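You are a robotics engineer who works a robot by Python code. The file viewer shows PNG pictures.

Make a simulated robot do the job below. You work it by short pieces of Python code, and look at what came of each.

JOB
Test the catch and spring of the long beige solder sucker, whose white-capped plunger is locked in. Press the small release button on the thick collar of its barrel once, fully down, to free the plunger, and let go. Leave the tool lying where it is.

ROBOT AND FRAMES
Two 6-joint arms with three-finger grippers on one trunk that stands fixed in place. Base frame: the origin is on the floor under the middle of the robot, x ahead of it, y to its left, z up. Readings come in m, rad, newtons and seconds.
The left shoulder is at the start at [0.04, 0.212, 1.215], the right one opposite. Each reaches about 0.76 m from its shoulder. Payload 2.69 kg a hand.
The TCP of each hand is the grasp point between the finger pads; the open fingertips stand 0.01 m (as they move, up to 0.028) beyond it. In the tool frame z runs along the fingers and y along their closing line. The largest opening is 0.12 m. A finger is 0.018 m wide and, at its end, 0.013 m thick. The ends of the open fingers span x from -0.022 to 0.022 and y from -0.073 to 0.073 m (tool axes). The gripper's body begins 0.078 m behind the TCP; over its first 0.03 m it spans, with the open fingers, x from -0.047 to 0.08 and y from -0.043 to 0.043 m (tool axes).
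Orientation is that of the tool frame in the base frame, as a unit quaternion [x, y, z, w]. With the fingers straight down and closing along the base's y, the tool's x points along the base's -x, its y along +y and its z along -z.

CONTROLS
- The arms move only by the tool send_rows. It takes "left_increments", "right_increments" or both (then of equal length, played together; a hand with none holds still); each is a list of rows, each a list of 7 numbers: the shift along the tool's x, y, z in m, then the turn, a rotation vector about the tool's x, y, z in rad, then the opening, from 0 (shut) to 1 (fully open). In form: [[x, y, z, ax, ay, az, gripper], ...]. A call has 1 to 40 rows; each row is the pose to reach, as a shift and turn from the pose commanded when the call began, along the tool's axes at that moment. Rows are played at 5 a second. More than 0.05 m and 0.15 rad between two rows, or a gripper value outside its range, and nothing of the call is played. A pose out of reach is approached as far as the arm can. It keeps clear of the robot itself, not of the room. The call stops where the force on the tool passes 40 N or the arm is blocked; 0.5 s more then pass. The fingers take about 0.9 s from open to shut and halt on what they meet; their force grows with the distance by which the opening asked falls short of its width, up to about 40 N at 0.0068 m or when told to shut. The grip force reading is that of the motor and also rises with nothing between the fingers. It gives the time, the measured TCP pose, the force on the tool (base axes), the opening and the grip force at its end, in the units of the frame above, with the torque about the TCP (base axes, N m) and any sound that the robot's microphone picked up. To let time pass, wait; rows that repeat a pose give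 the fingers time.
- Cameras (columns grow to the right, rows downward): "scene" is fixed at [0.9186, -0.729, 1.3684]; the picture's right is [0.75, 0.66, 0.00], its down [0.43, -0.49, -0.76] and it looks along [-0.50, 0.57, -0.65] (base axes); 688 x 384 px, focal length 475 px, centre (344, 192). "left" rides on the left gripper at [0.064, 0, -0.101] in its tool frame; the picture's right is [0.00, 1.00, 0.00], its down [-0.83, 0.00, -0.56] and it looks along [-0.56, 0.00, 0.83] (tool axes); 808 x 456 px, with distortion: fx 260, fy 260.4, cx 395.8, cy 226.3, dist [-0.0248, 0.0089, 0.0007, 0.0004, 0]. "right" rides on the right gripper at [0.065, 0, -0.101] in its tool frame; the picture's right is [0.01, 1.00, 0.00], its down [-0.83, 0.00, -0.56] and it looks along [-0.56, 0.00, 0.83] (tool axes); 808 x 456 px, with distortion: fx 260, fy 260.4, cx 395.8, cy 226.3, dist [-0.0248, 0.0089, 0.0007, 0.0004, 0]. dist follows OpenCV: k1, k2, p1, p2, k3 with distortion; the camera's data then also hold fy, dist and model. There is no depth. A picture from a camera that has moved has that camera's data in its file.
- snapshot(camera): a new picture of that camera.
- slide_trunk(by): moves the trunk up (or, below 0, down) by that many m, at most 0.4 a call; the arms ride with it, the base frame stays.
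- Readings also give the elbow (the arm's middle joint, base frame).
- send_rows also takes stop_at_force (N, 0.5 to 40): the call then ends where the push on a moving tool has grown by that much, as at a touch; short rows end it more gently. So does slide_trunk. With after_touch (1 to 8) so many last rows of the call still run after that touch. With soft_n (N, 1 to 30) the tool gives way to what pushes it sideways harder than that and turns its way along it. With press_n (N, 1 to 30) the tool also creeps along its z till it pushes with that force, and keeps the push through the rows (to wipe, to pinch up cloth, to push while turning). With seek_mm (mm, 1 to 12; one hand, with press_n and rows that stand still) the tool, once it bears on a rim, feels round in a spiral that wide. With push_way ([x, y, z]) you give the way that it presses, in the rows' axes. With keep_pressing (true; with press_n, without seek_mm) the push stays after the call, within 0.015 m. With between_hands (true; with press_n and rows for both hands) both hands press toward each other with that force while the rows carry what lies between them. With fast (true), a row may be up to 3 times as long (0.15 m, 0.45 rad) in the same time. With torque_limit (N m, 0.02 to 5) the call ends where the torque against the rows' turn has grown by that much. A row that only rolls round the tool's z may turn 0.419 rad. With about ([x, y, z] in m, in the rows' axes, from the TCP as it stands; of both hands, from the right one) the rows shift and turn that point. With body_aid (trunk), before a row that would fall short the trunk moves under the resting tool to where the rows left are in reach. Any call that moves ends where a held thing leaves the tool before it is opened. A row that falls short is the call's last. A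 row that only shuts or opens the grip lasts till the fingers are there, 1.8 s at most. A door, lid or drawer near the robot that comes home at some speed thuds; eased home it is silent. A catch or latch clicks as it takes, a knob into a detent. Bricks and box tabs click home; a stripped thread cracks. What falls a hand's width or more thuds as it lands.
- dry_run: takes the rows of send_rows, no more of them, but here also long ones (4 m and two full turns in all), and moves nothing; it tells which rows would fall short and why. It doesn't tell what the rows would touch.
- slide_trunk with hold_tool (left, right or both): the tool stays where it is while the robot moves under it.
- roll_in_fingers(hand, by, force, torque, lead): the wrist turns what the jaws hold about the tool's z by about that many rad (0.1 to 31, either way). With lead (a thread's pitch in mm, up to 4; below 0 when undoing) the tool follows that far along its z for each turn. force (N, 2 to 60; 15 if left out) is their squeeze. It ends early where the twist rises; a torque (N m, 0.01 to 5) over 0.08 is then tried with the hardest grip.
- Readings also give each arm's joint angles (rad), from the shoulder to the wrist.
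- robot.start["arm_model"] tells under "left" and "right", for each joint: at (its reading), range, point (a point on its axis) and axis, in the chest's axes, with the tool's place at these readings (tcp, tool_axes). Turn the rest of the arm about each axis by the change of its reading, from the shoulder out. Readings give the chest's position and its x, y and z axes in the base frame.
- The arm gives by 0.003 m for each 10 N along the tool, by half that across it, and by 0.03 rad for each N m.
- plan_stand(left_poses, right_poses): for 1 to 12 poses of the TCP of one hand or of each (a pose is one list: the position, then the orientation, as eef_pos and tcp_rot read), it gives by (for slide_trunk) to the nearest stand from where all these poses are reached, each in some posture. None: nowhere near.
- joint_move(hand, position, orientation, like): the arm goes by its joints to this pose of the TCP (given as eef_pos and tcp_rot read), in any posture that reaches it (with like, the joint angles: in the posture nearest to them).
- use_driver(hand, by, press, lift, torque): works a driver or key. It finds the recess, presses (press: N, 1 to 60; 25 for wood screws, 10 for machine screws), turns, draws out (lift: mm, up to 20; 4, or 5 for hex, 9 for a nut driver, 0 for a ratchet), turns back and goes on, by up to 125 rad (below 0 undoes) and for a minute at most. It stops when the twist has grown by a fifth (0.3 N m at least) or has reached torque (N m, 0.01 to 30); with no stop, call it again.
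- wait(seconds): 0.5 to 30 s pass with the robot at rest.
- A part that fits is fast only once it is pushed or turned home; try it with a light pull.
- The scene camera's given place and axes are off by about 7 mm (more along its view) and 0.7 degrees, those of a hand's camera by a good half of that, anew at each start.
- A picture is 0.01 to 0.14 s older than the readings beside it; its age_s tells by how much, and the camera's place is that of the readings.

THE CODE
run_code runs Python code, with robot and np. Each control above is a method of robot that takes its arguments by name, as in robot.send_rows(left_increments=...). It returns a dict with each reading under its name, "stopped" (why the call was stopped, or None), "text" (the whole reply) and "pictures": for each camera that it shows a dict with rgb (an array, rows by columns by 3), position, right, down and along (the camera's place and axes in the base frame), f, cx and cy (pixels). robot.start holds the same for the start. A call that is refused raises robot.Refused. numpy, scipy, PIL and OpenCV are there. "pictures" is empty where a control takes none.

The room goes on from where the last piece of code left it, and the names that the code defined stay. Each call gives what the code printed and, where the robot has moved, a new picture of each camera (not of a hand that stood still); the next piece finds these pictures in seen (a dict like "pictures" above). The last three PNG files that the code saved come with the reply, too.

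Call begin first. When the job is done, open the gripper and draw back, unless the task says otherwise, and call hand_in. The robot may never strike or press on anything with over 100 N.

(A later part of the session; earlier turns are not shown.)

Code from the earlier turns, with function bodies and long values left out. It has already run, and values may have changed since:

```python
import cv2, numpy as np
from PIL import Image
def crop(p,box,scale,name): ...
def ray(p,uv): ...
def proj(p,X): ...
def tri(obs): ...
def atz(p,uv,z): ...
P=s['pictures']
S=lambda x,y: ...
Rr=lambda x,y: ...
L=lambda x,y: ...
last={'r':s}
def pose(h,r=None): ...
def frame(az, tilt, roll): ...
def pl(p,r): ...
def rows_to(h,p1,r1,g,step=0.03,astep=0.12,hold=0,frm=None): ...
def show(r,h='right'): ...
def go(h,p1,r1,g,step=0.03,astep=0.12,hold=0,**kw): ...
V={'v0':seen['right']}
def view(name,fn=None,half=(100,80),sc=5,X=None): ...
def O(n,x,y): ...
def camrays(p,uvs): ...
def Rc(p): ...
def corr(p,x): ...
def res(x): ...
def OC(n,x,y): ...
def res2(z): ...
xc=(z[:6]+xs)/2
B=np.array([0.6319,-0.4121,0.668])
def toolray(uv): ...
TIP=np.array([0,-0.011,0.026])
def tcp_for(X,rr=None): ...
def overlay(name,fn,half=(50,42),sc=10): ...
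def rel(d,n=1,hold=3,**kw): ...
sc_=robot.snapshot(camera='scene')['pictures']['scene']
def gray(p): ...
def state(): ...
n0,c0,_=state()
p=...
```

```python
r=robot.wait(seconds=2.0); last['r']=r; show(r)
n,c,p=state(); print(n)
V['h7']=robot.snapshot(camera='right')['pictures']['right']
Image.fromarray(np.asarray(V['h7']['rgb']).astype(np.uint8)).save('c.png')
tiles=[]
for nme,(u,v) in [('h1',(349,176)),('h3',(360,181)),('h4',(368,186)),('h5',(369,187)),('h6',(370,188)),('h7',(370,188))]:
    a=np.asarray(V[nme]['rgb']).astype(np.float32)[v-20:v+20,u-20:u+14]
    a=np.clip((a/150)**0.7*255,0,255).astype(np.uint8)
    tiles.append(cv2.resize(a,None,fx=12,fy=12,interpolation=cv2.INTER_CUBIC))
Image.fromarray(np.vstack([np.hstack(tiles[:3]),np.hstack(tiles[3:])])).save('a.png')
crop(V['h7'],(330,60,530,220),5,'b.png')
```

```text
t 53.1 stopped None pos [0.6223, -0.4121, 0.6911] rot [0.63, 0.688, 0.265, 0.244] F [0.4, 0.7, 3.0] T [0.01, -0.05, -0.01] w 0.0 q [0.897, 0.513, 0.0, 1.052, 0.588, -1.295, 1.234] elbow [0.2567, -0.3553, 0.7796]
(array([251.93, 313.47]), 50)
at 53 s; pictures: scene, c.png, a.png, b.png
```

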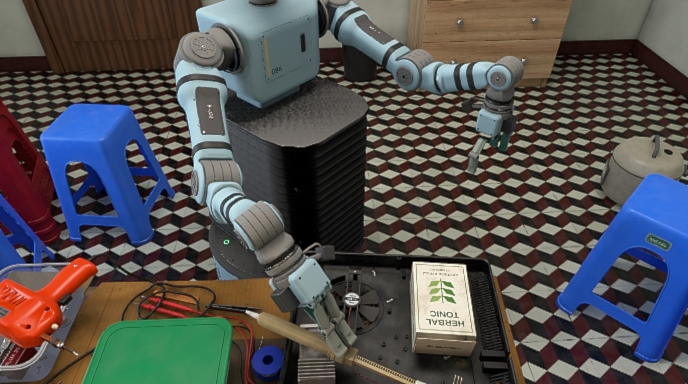

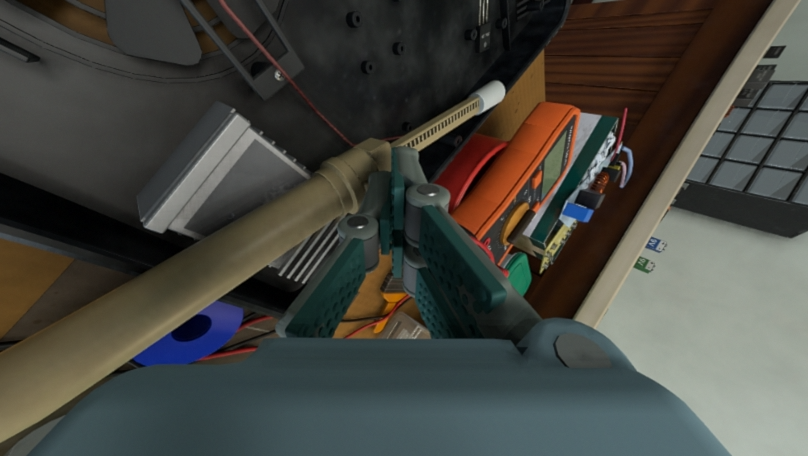

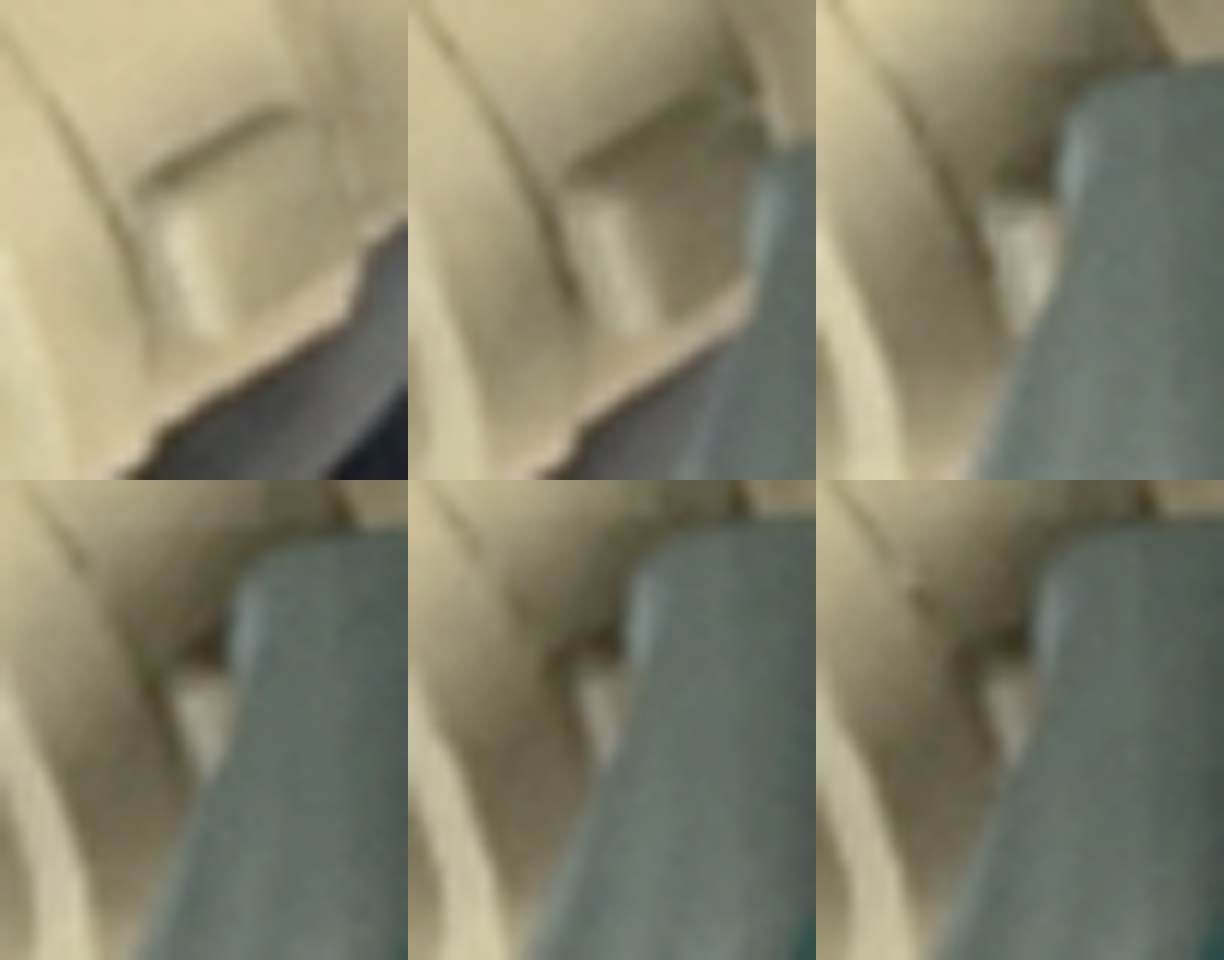

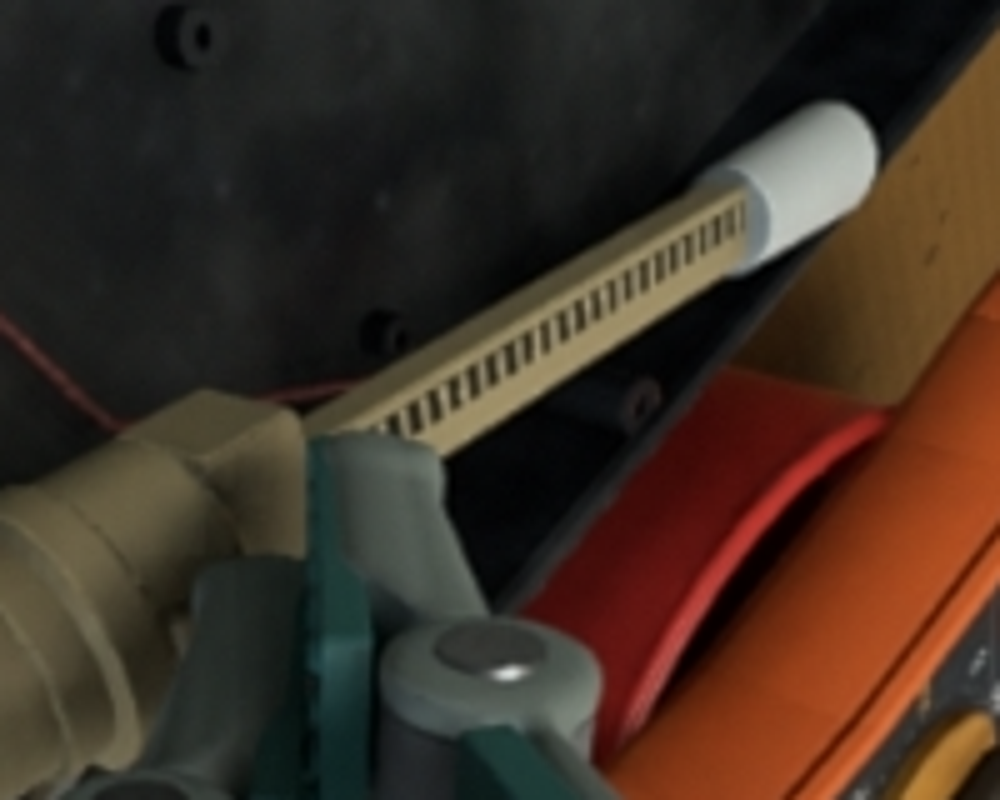

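```python
# register every close-up onto h4 using the ring/collar beside the button (button and finger masked out)
def G(n): return gray(V[n])
def up(g,box,k=6): return cv2.resize(g[box[1]:box[3],box[0]:box[2]],None,fx=k,fy=k,interpolation=cv2.INTER_CUBIC)
for n in ['h1','h3','h4','h5','h6','h7']:
    g=G(n); (u,v)={'h1':(349,176),'h3':(360,181),'h4':(368,186),'h5':(369,187),'h6':(370,188),'h7':(370,188)}[n]
    print(n,'cols',u-19,'..',u+2)
    for row in (v-2,v,v+2):
        print('  ',row,' '.join('%3d'%x for x in g[row,u-19:u+3]))
p=corr(V['h4'],xc); print('px per mm down',proj(p,B-[0,0,0.001])-proj(p,B))
# camera descent from the background (tray floor holes / screw)
for a,b in [('h3','h4'),('h4','h5'),('h5','h6'),('h6','h7')]:
    out=[]
    for box in [(255,55,300,100),(200,110,260,170),(325,165,362,205),(355,138,390,168)]:
        A=up(G(a),box,3);Bq=up(G(b),box,3)
        W=np.eye(2,3,dtype=np.float32)
        try:
            cc,W=cv2.findTransformECC(A,Bq,W,cv2.MOTION_TRANSLATION,(3,200,1e-6),None,5); out.append(np.round(W[:,2]/3,2))
        except Exception as e: out.append(None)
    print(a,b,'screw,heatsink,ring,block',out)
```

```text
h1 cols 330 .. 351
   174 105 104 105 104 102 100  95  83  60  74  79  76  87  99 106 100  92  88  86  81  77  73
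   176 103 104 102 100  98  96  95  91  76  58  67  79  90 109 112 105  96  89  86  79  77  75
   178 107 100  99  97  96  92  90  89  83  68  60  76  83  93 107 107 100  89  84  77  76  75
h3 cols 341 .. 362
   179  93  86  83  83  80  78  74  71  68  58  38  48  71  75  83  88  79  67  58  53  50  49
   181  99  88  81  81  78  76  71  69  66  60  47  41  61  74  78  88  86  72  65  57  52  48
   183 101  89  76  74  73  71  68  63  59  57  51  37  45  64  77  84  90  84  73  64  54  49
h4 cols 349 .. 370
   184  85  74  72  70  67  63  59  54  52  48  40  32  42  62  62  65  72  73  63  56  51  46
   186  92  73  66  64  63  58  55  53  49  47  44  36  35  55  71  79  87  82  74  57  47  46
   188 105  85  66  60  59  56  53  49  46  46  43  39  33  36  65  73  85  92  78  54  47  48
h5 cols 350 .. 371
   185  83  70  64  61  59  54  51  48  44  43  36  28  28  44  67  72  67  61  53  44  43  41
   187  91  74  61  56  54  52  47  44  40  38  34  32  28  35  57  71  70  61  49  42  41  42
   189  94  85  65  51  49  46  44  42  40  37  35  37  33  28  43  61  70  61  44  42  42  42
h6 cols 351 .. 372
   186  78  62  56  55  51  48  46  43  40  38  33  30  30  46  62  60  51  48  42  43  43  44
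   188  87  66  53  49  48  44  42  40  38  35  35  33  28  37  57  63  55  44  43  44  44  43
   190  95  93  68  47  40  38  38  36  36  38  38  37  32  34  46  62  50  44  43  45  44  43
h7 cols 351 .. 372
   186  72  59  53  50  48  46  42  40  38  35  31  28  28  45  58  58  49  45  41  41  40  41
   188  84  62  49  46  43  42  39  37  35  33  33  32  28  37  55  60  52  43  40  40  41  41
   190  92  89  62  43  37  36  37  35  32  34  34  34  31  30  44  58  46  40  42  42  43  41
px per mm down [[-1.1365 -0.584 ]]
h3 h4 screw,heatsink,ring,block [array([7.3 , 2.08], dtype=float32), array([6.49, 4.47], dtype=float32), array([8.1 , 4.15], dtype=float32), array([8.26, 2.57], dtype=float32)]
h4 h5 screw,heatsink,ring,block [array([1.29, 0.31], dtype=float32), array([1.05, 0.74], dtype=float32), array([1.33, 0.47], dtype=float32), array([1.25, 0.46], dtype=float32)]
h5 h6 screw,heatsink,ring,block [array([0.19, 1.47], dtype=float32), array([-0.09,  1.88], dtype=float32), array([0.77, 0.6 ], dtype=float32), array([-0.05,  0.55], dtype=float32)]
h6 h7 screw,heatsink,ring,block [array([0.14, 0.11], dtype=float32), array([0.09, 0.13], dtype=float32), array([-0.01,  0.02], dtype=float32), array([-0.09,  0.05], dtype=float32)]
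at 53 s; pictures: none, as the robot has not moved
```

```python
ax=np.array([np.cos(np.radians(18)),np.sin(np.radians(18)),0])
def prof(name):
    V[name]=robot.snapshot(camera='right')['pictures']['right']; g=G(name)
    print('     ',' '.join('%3d'%x for x in g[188,349:373]))
for i in range(3):
    r=rel(-0.0005*ax+[0,-0.0001,-0.0005],hold=5)
    n,c,p=state(); print('   nozzle',n); prof('k%d'%i)
    if r['stopped'] or r['right_contact_force'][2]>5.5 or np.linalg.norm(n[0]-n0[0])>3.5: break
overlay('h8','a.png'); crop(p,(230,284,430,384),5,'b.png')
```

```text
54.4 None rel [-0.3  1.  -3.7] F [0.3, 0.2, 2.9] T [0.03, -0.06, 0.02] ["right joints allow a turn about the tool's z of: [1.745, -4.189]"]
   nozzle (array([251.73, 312.97]), 49)
      107 108  99  73  53  48  47  42  41  39  35  34  34  33  31  37  58  64  55  46  44  45  45  44
55.7 None rel [-0.7 -0.9 -5. ] F [1.6, 0.2, 4.2] T [0.04, -0.06, 0.0] ["right joints allow a turn about the tool's z of: [1.745, -4.189]"]
   nozzle (array([251.95, 313.57]), 49)
       99 101  99  82  58  48  45  42  41  38  36  34  32  32  31  30  39  55  53  45  43  44  44  42
57.0 None rel [-1.3 -1.2 -5. ] F [1.7, 0.4, 5.3] T [0.06, -0.1, -0.02] ["right joints allow a turn about the tool's z of: [1.745, -4.189]"]
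   nozzle (array([252.12, 314.27]), 48)
       91  92  90  77  56  46  44  41  39  37  35  32  31  29  29  26  34  48  47  41  37  41  41  40
tip [ 0.6306 -0.4133  0.663 ] rel [-0.0013 -0.0012 -0.005 ]
at 57 s; pictures: scene, a.png, b.png
```

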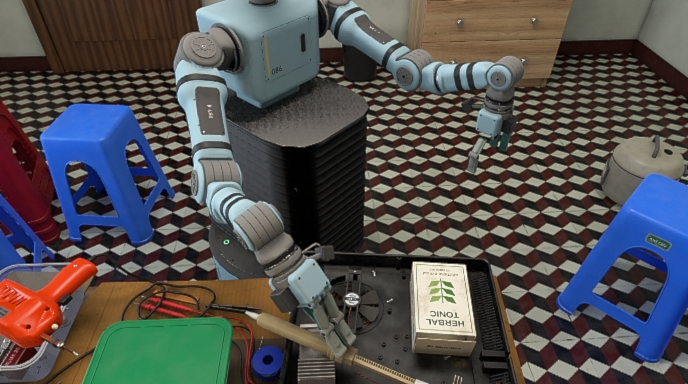

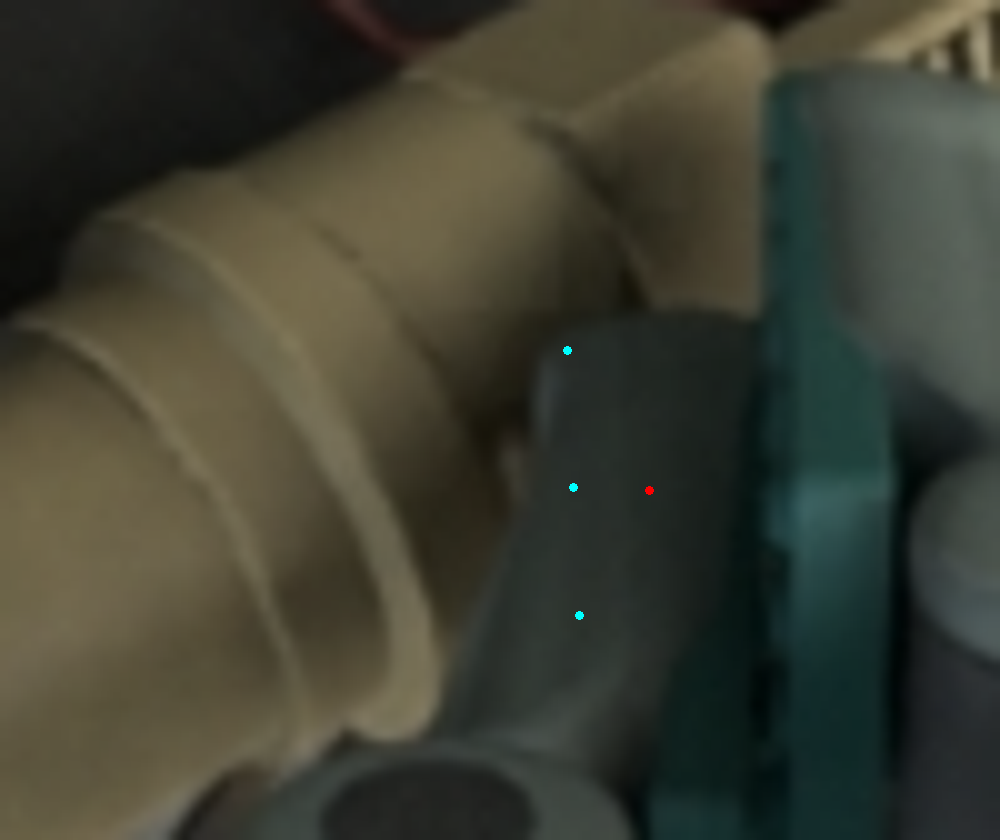

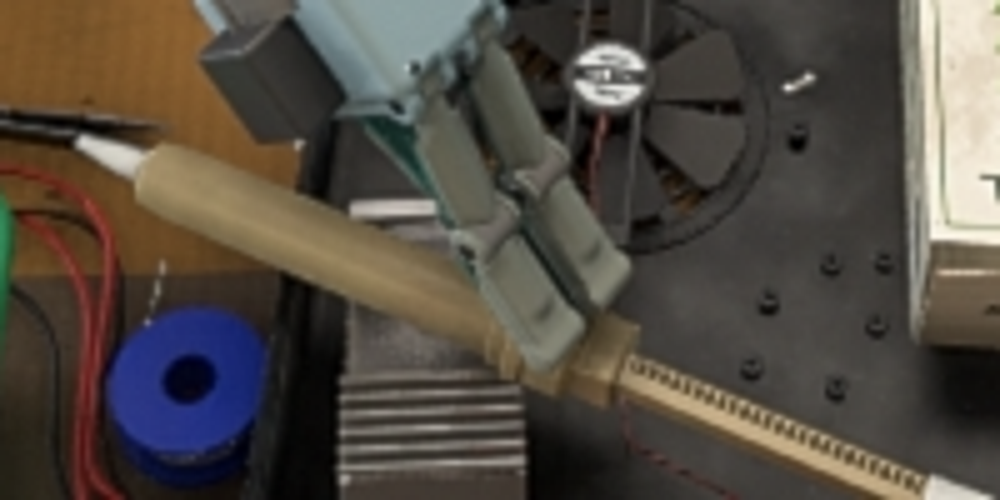

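```python
r=rel(-0.0004*ax+[0,-0.0001,-0.0005],hold=5)
n,c,p=state(); print('   nozzle',n); prof('k3')
for a,b in [('h7','k0'),('k0','k1'),('k1','k2'),('k2','k3')]:
    out=[]
    for box in [(200,110,260,170),(325,165,362,205),(355,138,390,168)]:
        A=up(G(a),box,3);Bq=up(G(b),box,3); W=np.eye(2,3,dtype=np.float32)
        cc,W=cv2.findTransformECC(A,Bq,W,cv2.MOTION_TRANSLATION,(3,200,1e-6),None,5); out.append(np.round(W[:,2]/3,2))
    print(a,b,'heatsink,ring,block',out)
overlay('h9','a.png')
```

```text
58.3 None rel [-1.6 -0.2 -4.8] F [2.7, -0.1, 5.0] T [0.02, -0.09, -0.02] ["right joints allow a turn about the tool's z of: [1.745, -4.189]"]
   nozzle (array([251.67, 314.21]), 48)
       95  95  93  80  59  49  45  42  39  37  36  34  31  32  30  28  35  48  46  41  40  42  43  42
h7 k0 heatsink,ring,block [array([0.03, 0.51], dtype=float32), array([0.21, 0.21], dtype=float32), array([-0.1 ,  0.18], dtype=float32)]
k0 k1 heatsink,ring,block [array([ 1.24, -0.5 ], dtype=float32), array([ 0.54, -0.12], dtype=float32), array([ 0.69, -0.17], dtype=float32)]
k1 k2 heatsink,ring,block [array([ 1.48, -0.99], dtype=float32), array([ 0.06, -0.02], dtype=float32), array([ 0.68, -0.15], dtype=float32)]
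k2 k3 heatsink,ring,block [array([ 0.65, -0.33], dtype=float32), array([-0.01, -0.03], dtype=float32), array([ 0.01, -0.09], dtype=float32)]
tip [ 0.6303 -0.4123  0.6632] rel [-0.0016 -0.0002 -0.0048]
at 58 s; pictures: scene, a.png
```

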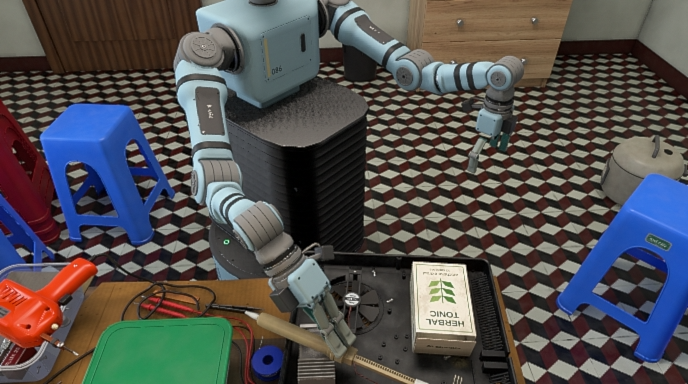

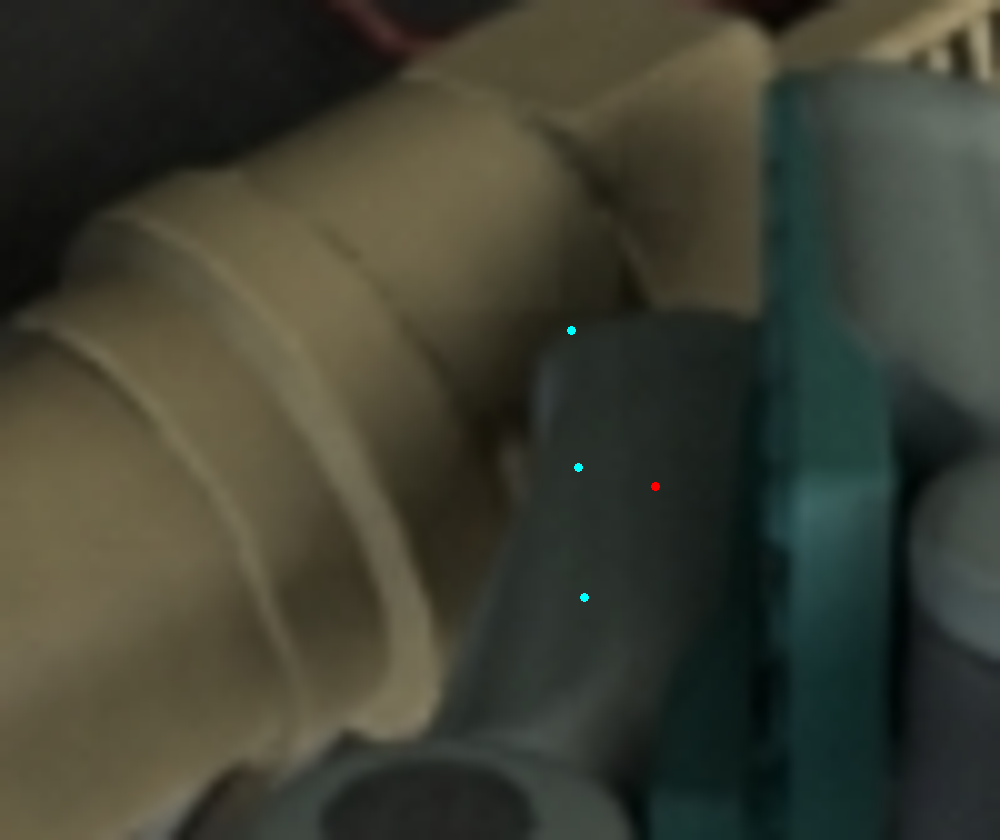

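```python
r=rel(0.001*ax+[0,0.0002,0.002],n=5,hold=1)
r=rel([0,0,0.006],n=8,hold=1)
n,c,p=state(); print('   nozzle',n)
r=rel([0,0,0.06],n=8,hold=2)
r=go('right',[0.655,-0.46,0.76],frame(-10,42,90),0.0,hold=2)
n,c,p=state(); print('   nozzle',n)
view('e1','a.png',half=(130,85),sc=4); crop(p,(230,284,450,384),5,'b.png')
```

```text
59.6 None rel [-1.2  0.3 -3.8] F [0.9, 0.5, 2.0] T [-0.02, -0.06, 0.02] ["right joints allow a turn about the tool's z of: [1.745, -4.189]"]
61.6 None rel [-0.4 -0.3  0.9] F [-0.8, -0.4, 0.0] T [-0.03, 0.02, 0.01] ["right joints allow a turn about the tool's z of: [1.745, -4.189]"]
   nozzle (array([251.48, 314.73]), 46)
63.7 None rel [-2.9 -0.1 61.4] F [0.1, 0.2, 0.3] T [0.0, 0.04, -0.01] ["right joints allow a turn about the tool's z of: [1.745, -4.189]"]
t 64.9 stopped None pos [0.6559, -0.4596, 0.7588] rot [0.714, 0.603, 0.231, 0.271] F [-0.6, -0.5, 0.3] T [-0.03, 0.02, -0.04] w 0.0 q [1.258, 0.466, 0.0, 0.658, 0.309, -1.232, 1.351] elbow [0.299, -0.3441, 0.8655]
   nozzle (array([251.57, 314.76]), 46)
e1 [235.7974 105.2468] (105, 20, 365, 190) [ 0.6004 -0.3845  0.8341]
at 65 s; pictures: scene, right, a.png, b.png
```

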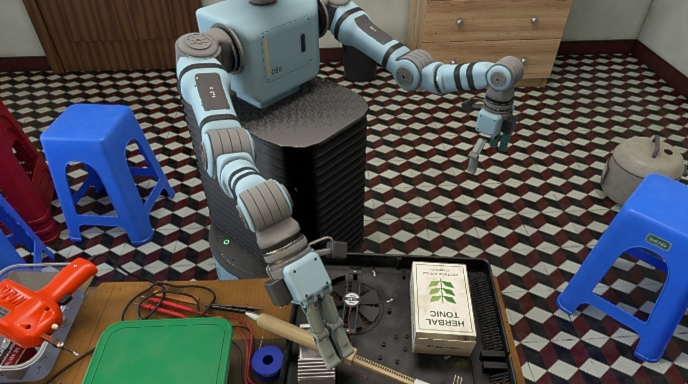

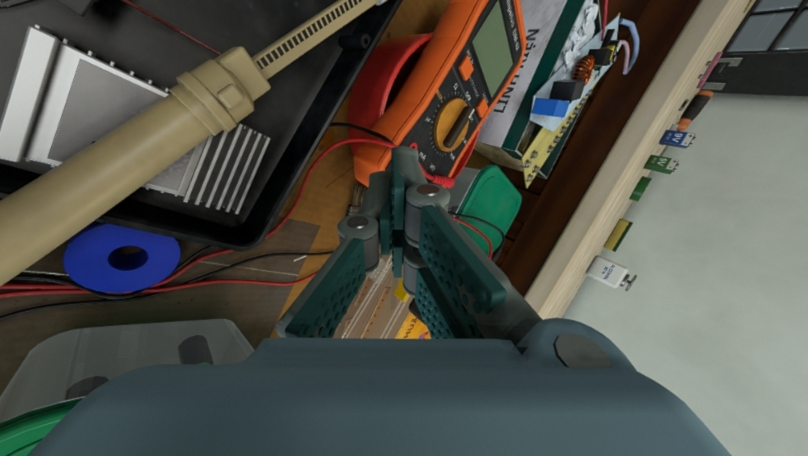

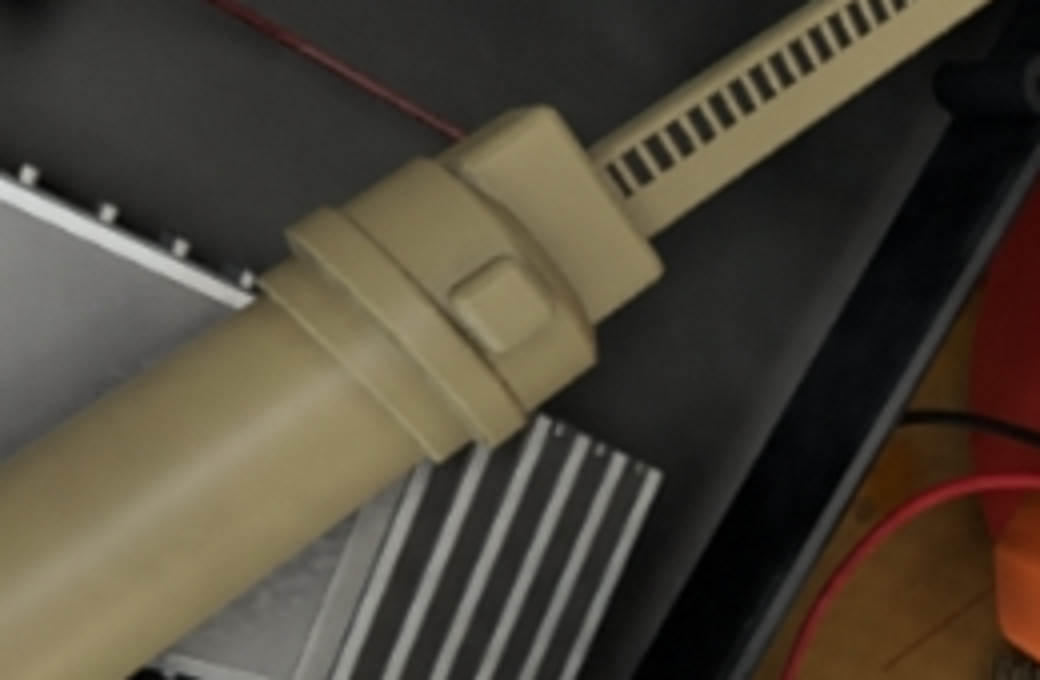

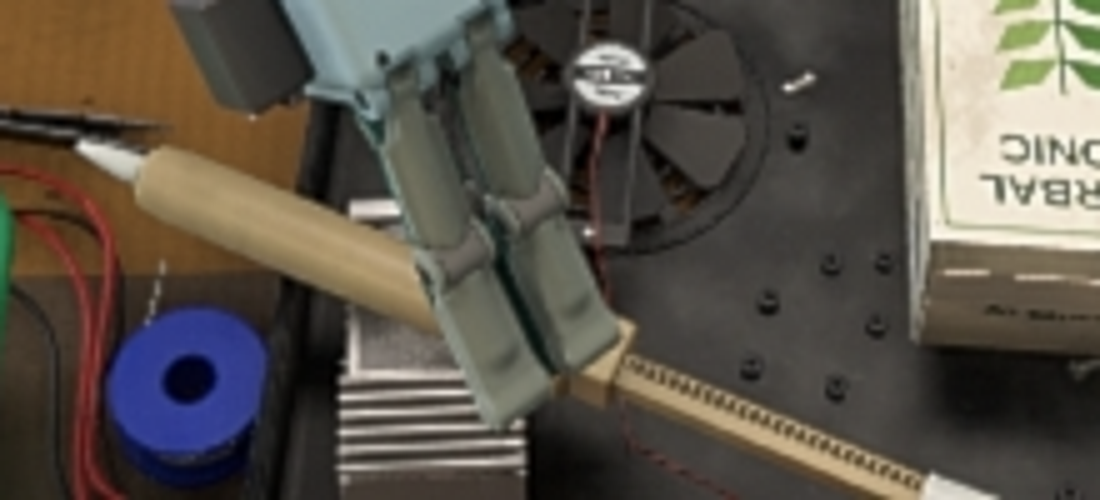

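```python
r=go('right',[0.60,-0.42,0.84],frame(-10,42,90),0.0)
r=robot.slide_trunk(by=0.1); last['r']=r
r=go('right',[0.57,-0.40,0.94],frame(-10,38,90),1.0,hold=4)
r=robot.wait(seconds=2); last['r']=r; show(r); show(r,'left')
n,c,p=state(); print('nozzle',n,n0)
a=np.asarray(P['scene']['rgb'])[240:384,0:540]; b=np.asarray(p['rgb'])[240:384,0:540]
Image.fromarray(np.vstack([a,b]).astype(np.uint8)).resize((1350,720),Image.BICUBIC).save('a.png')
```

```text
t 66.1 stopped None pos [0.5999, -0.4215, 0.8409] rot [0.716, 0.598, 0.23, 0.278] F [0.5, 0.6, -0.6] T [0.04, 0.0, 0.03] w 0.0 q [1.147, 0.489, 0.0, 1.283, 0.326, -1.714, 1.548] elbow [0.2891, -0.3499, 0.8338]
t 69.1 stopped None pos [0.57, -0.3987, 0.9399] rot [0.724, 0.608, 0.207, 0.252] F [0.0, 0.1, -0.6] T [-0.01, 0.02, 0.0] w 0.1195 q [1.121, 0.478, 0.0, 1.436, 0.335, -1.902, 1.602] elbow [0.2831, -0.3503, 0.9263]
t 71.1 stopped None pos [0.57, -0.3987, 0.94] rot [0.724, 0.608, 0.207, 0.252] F [0.5, 0.0, 0.9] T [-0.02, 0.01, 0.05] w 0.1195 q [1.121, 0.478, 0.0, 1.436, 0.335, -1.902, 1.602] elbow [0.2831, -0.3503, 0.9263]
t 71.1 stopped None pos [0.5526, 0.2104, 0.7742] rot [0.0, 1.0, 0.0, 0.0] F [-0.2, 0.0, 0.1] T [0.01, -0.01, 0.02] w 0.1198 q [1.175, 0.0, 0.0, 0.794, 0.0, -1.969, 0.0] elbow [0.3231, 0.2121, 0.9282]
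nozzle (array([251.67, 314.81]), 48) (array([252.29, 315.3 ]), 45)
at 71 s; pictures: scene, right, left, a.png
```

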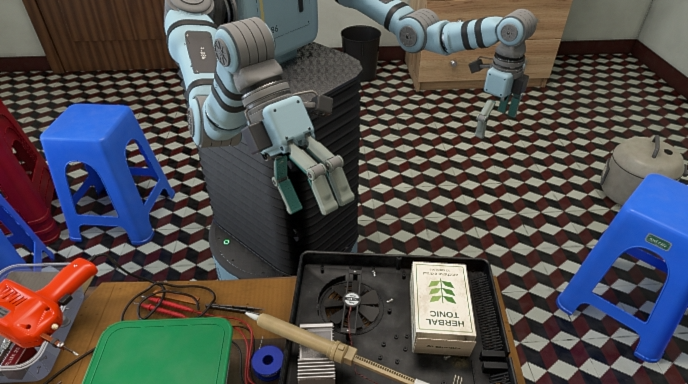

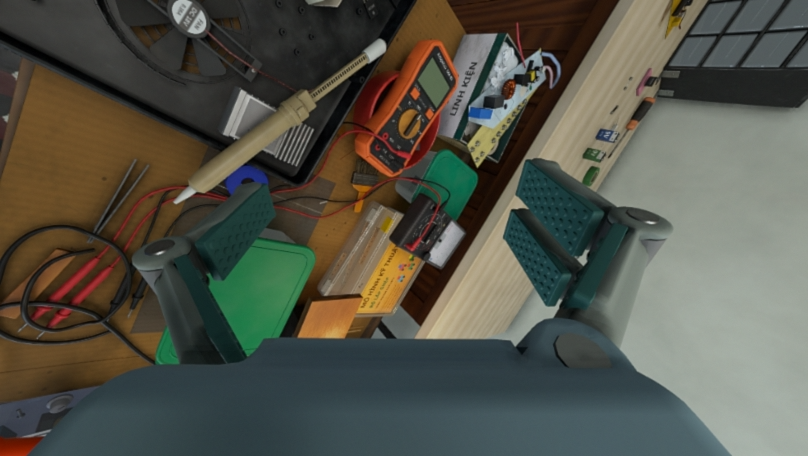

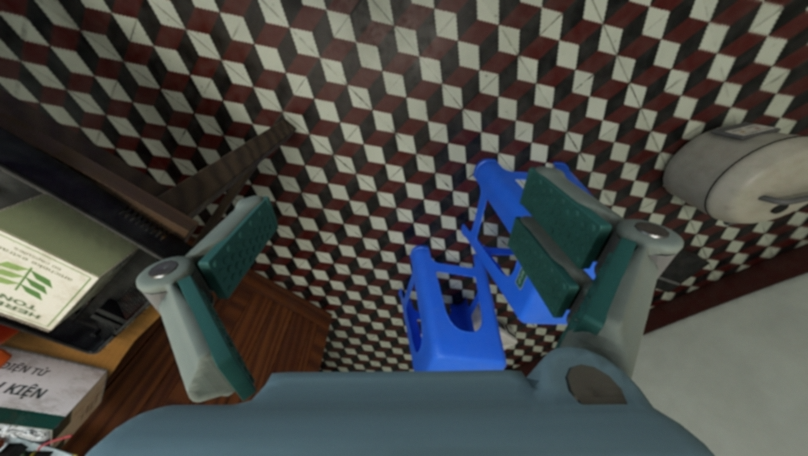

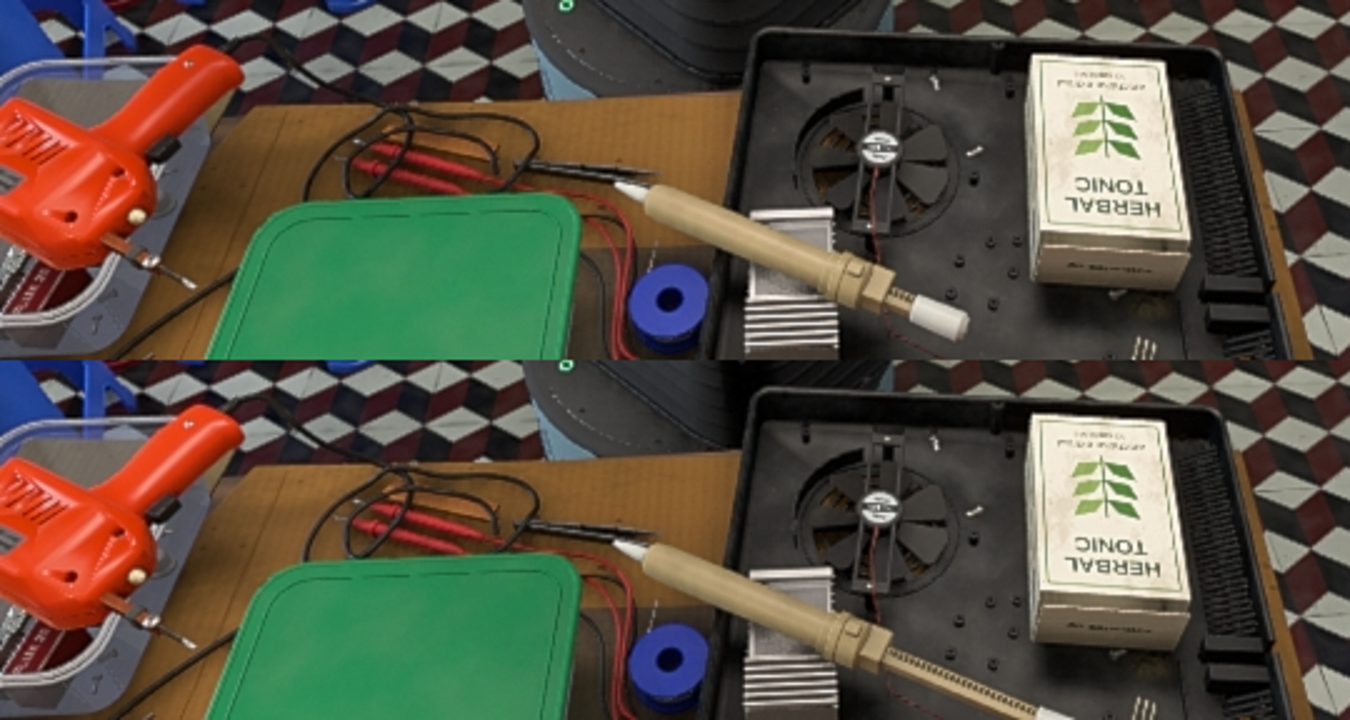

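Request:
hand_in()

```text
Handed in.
```

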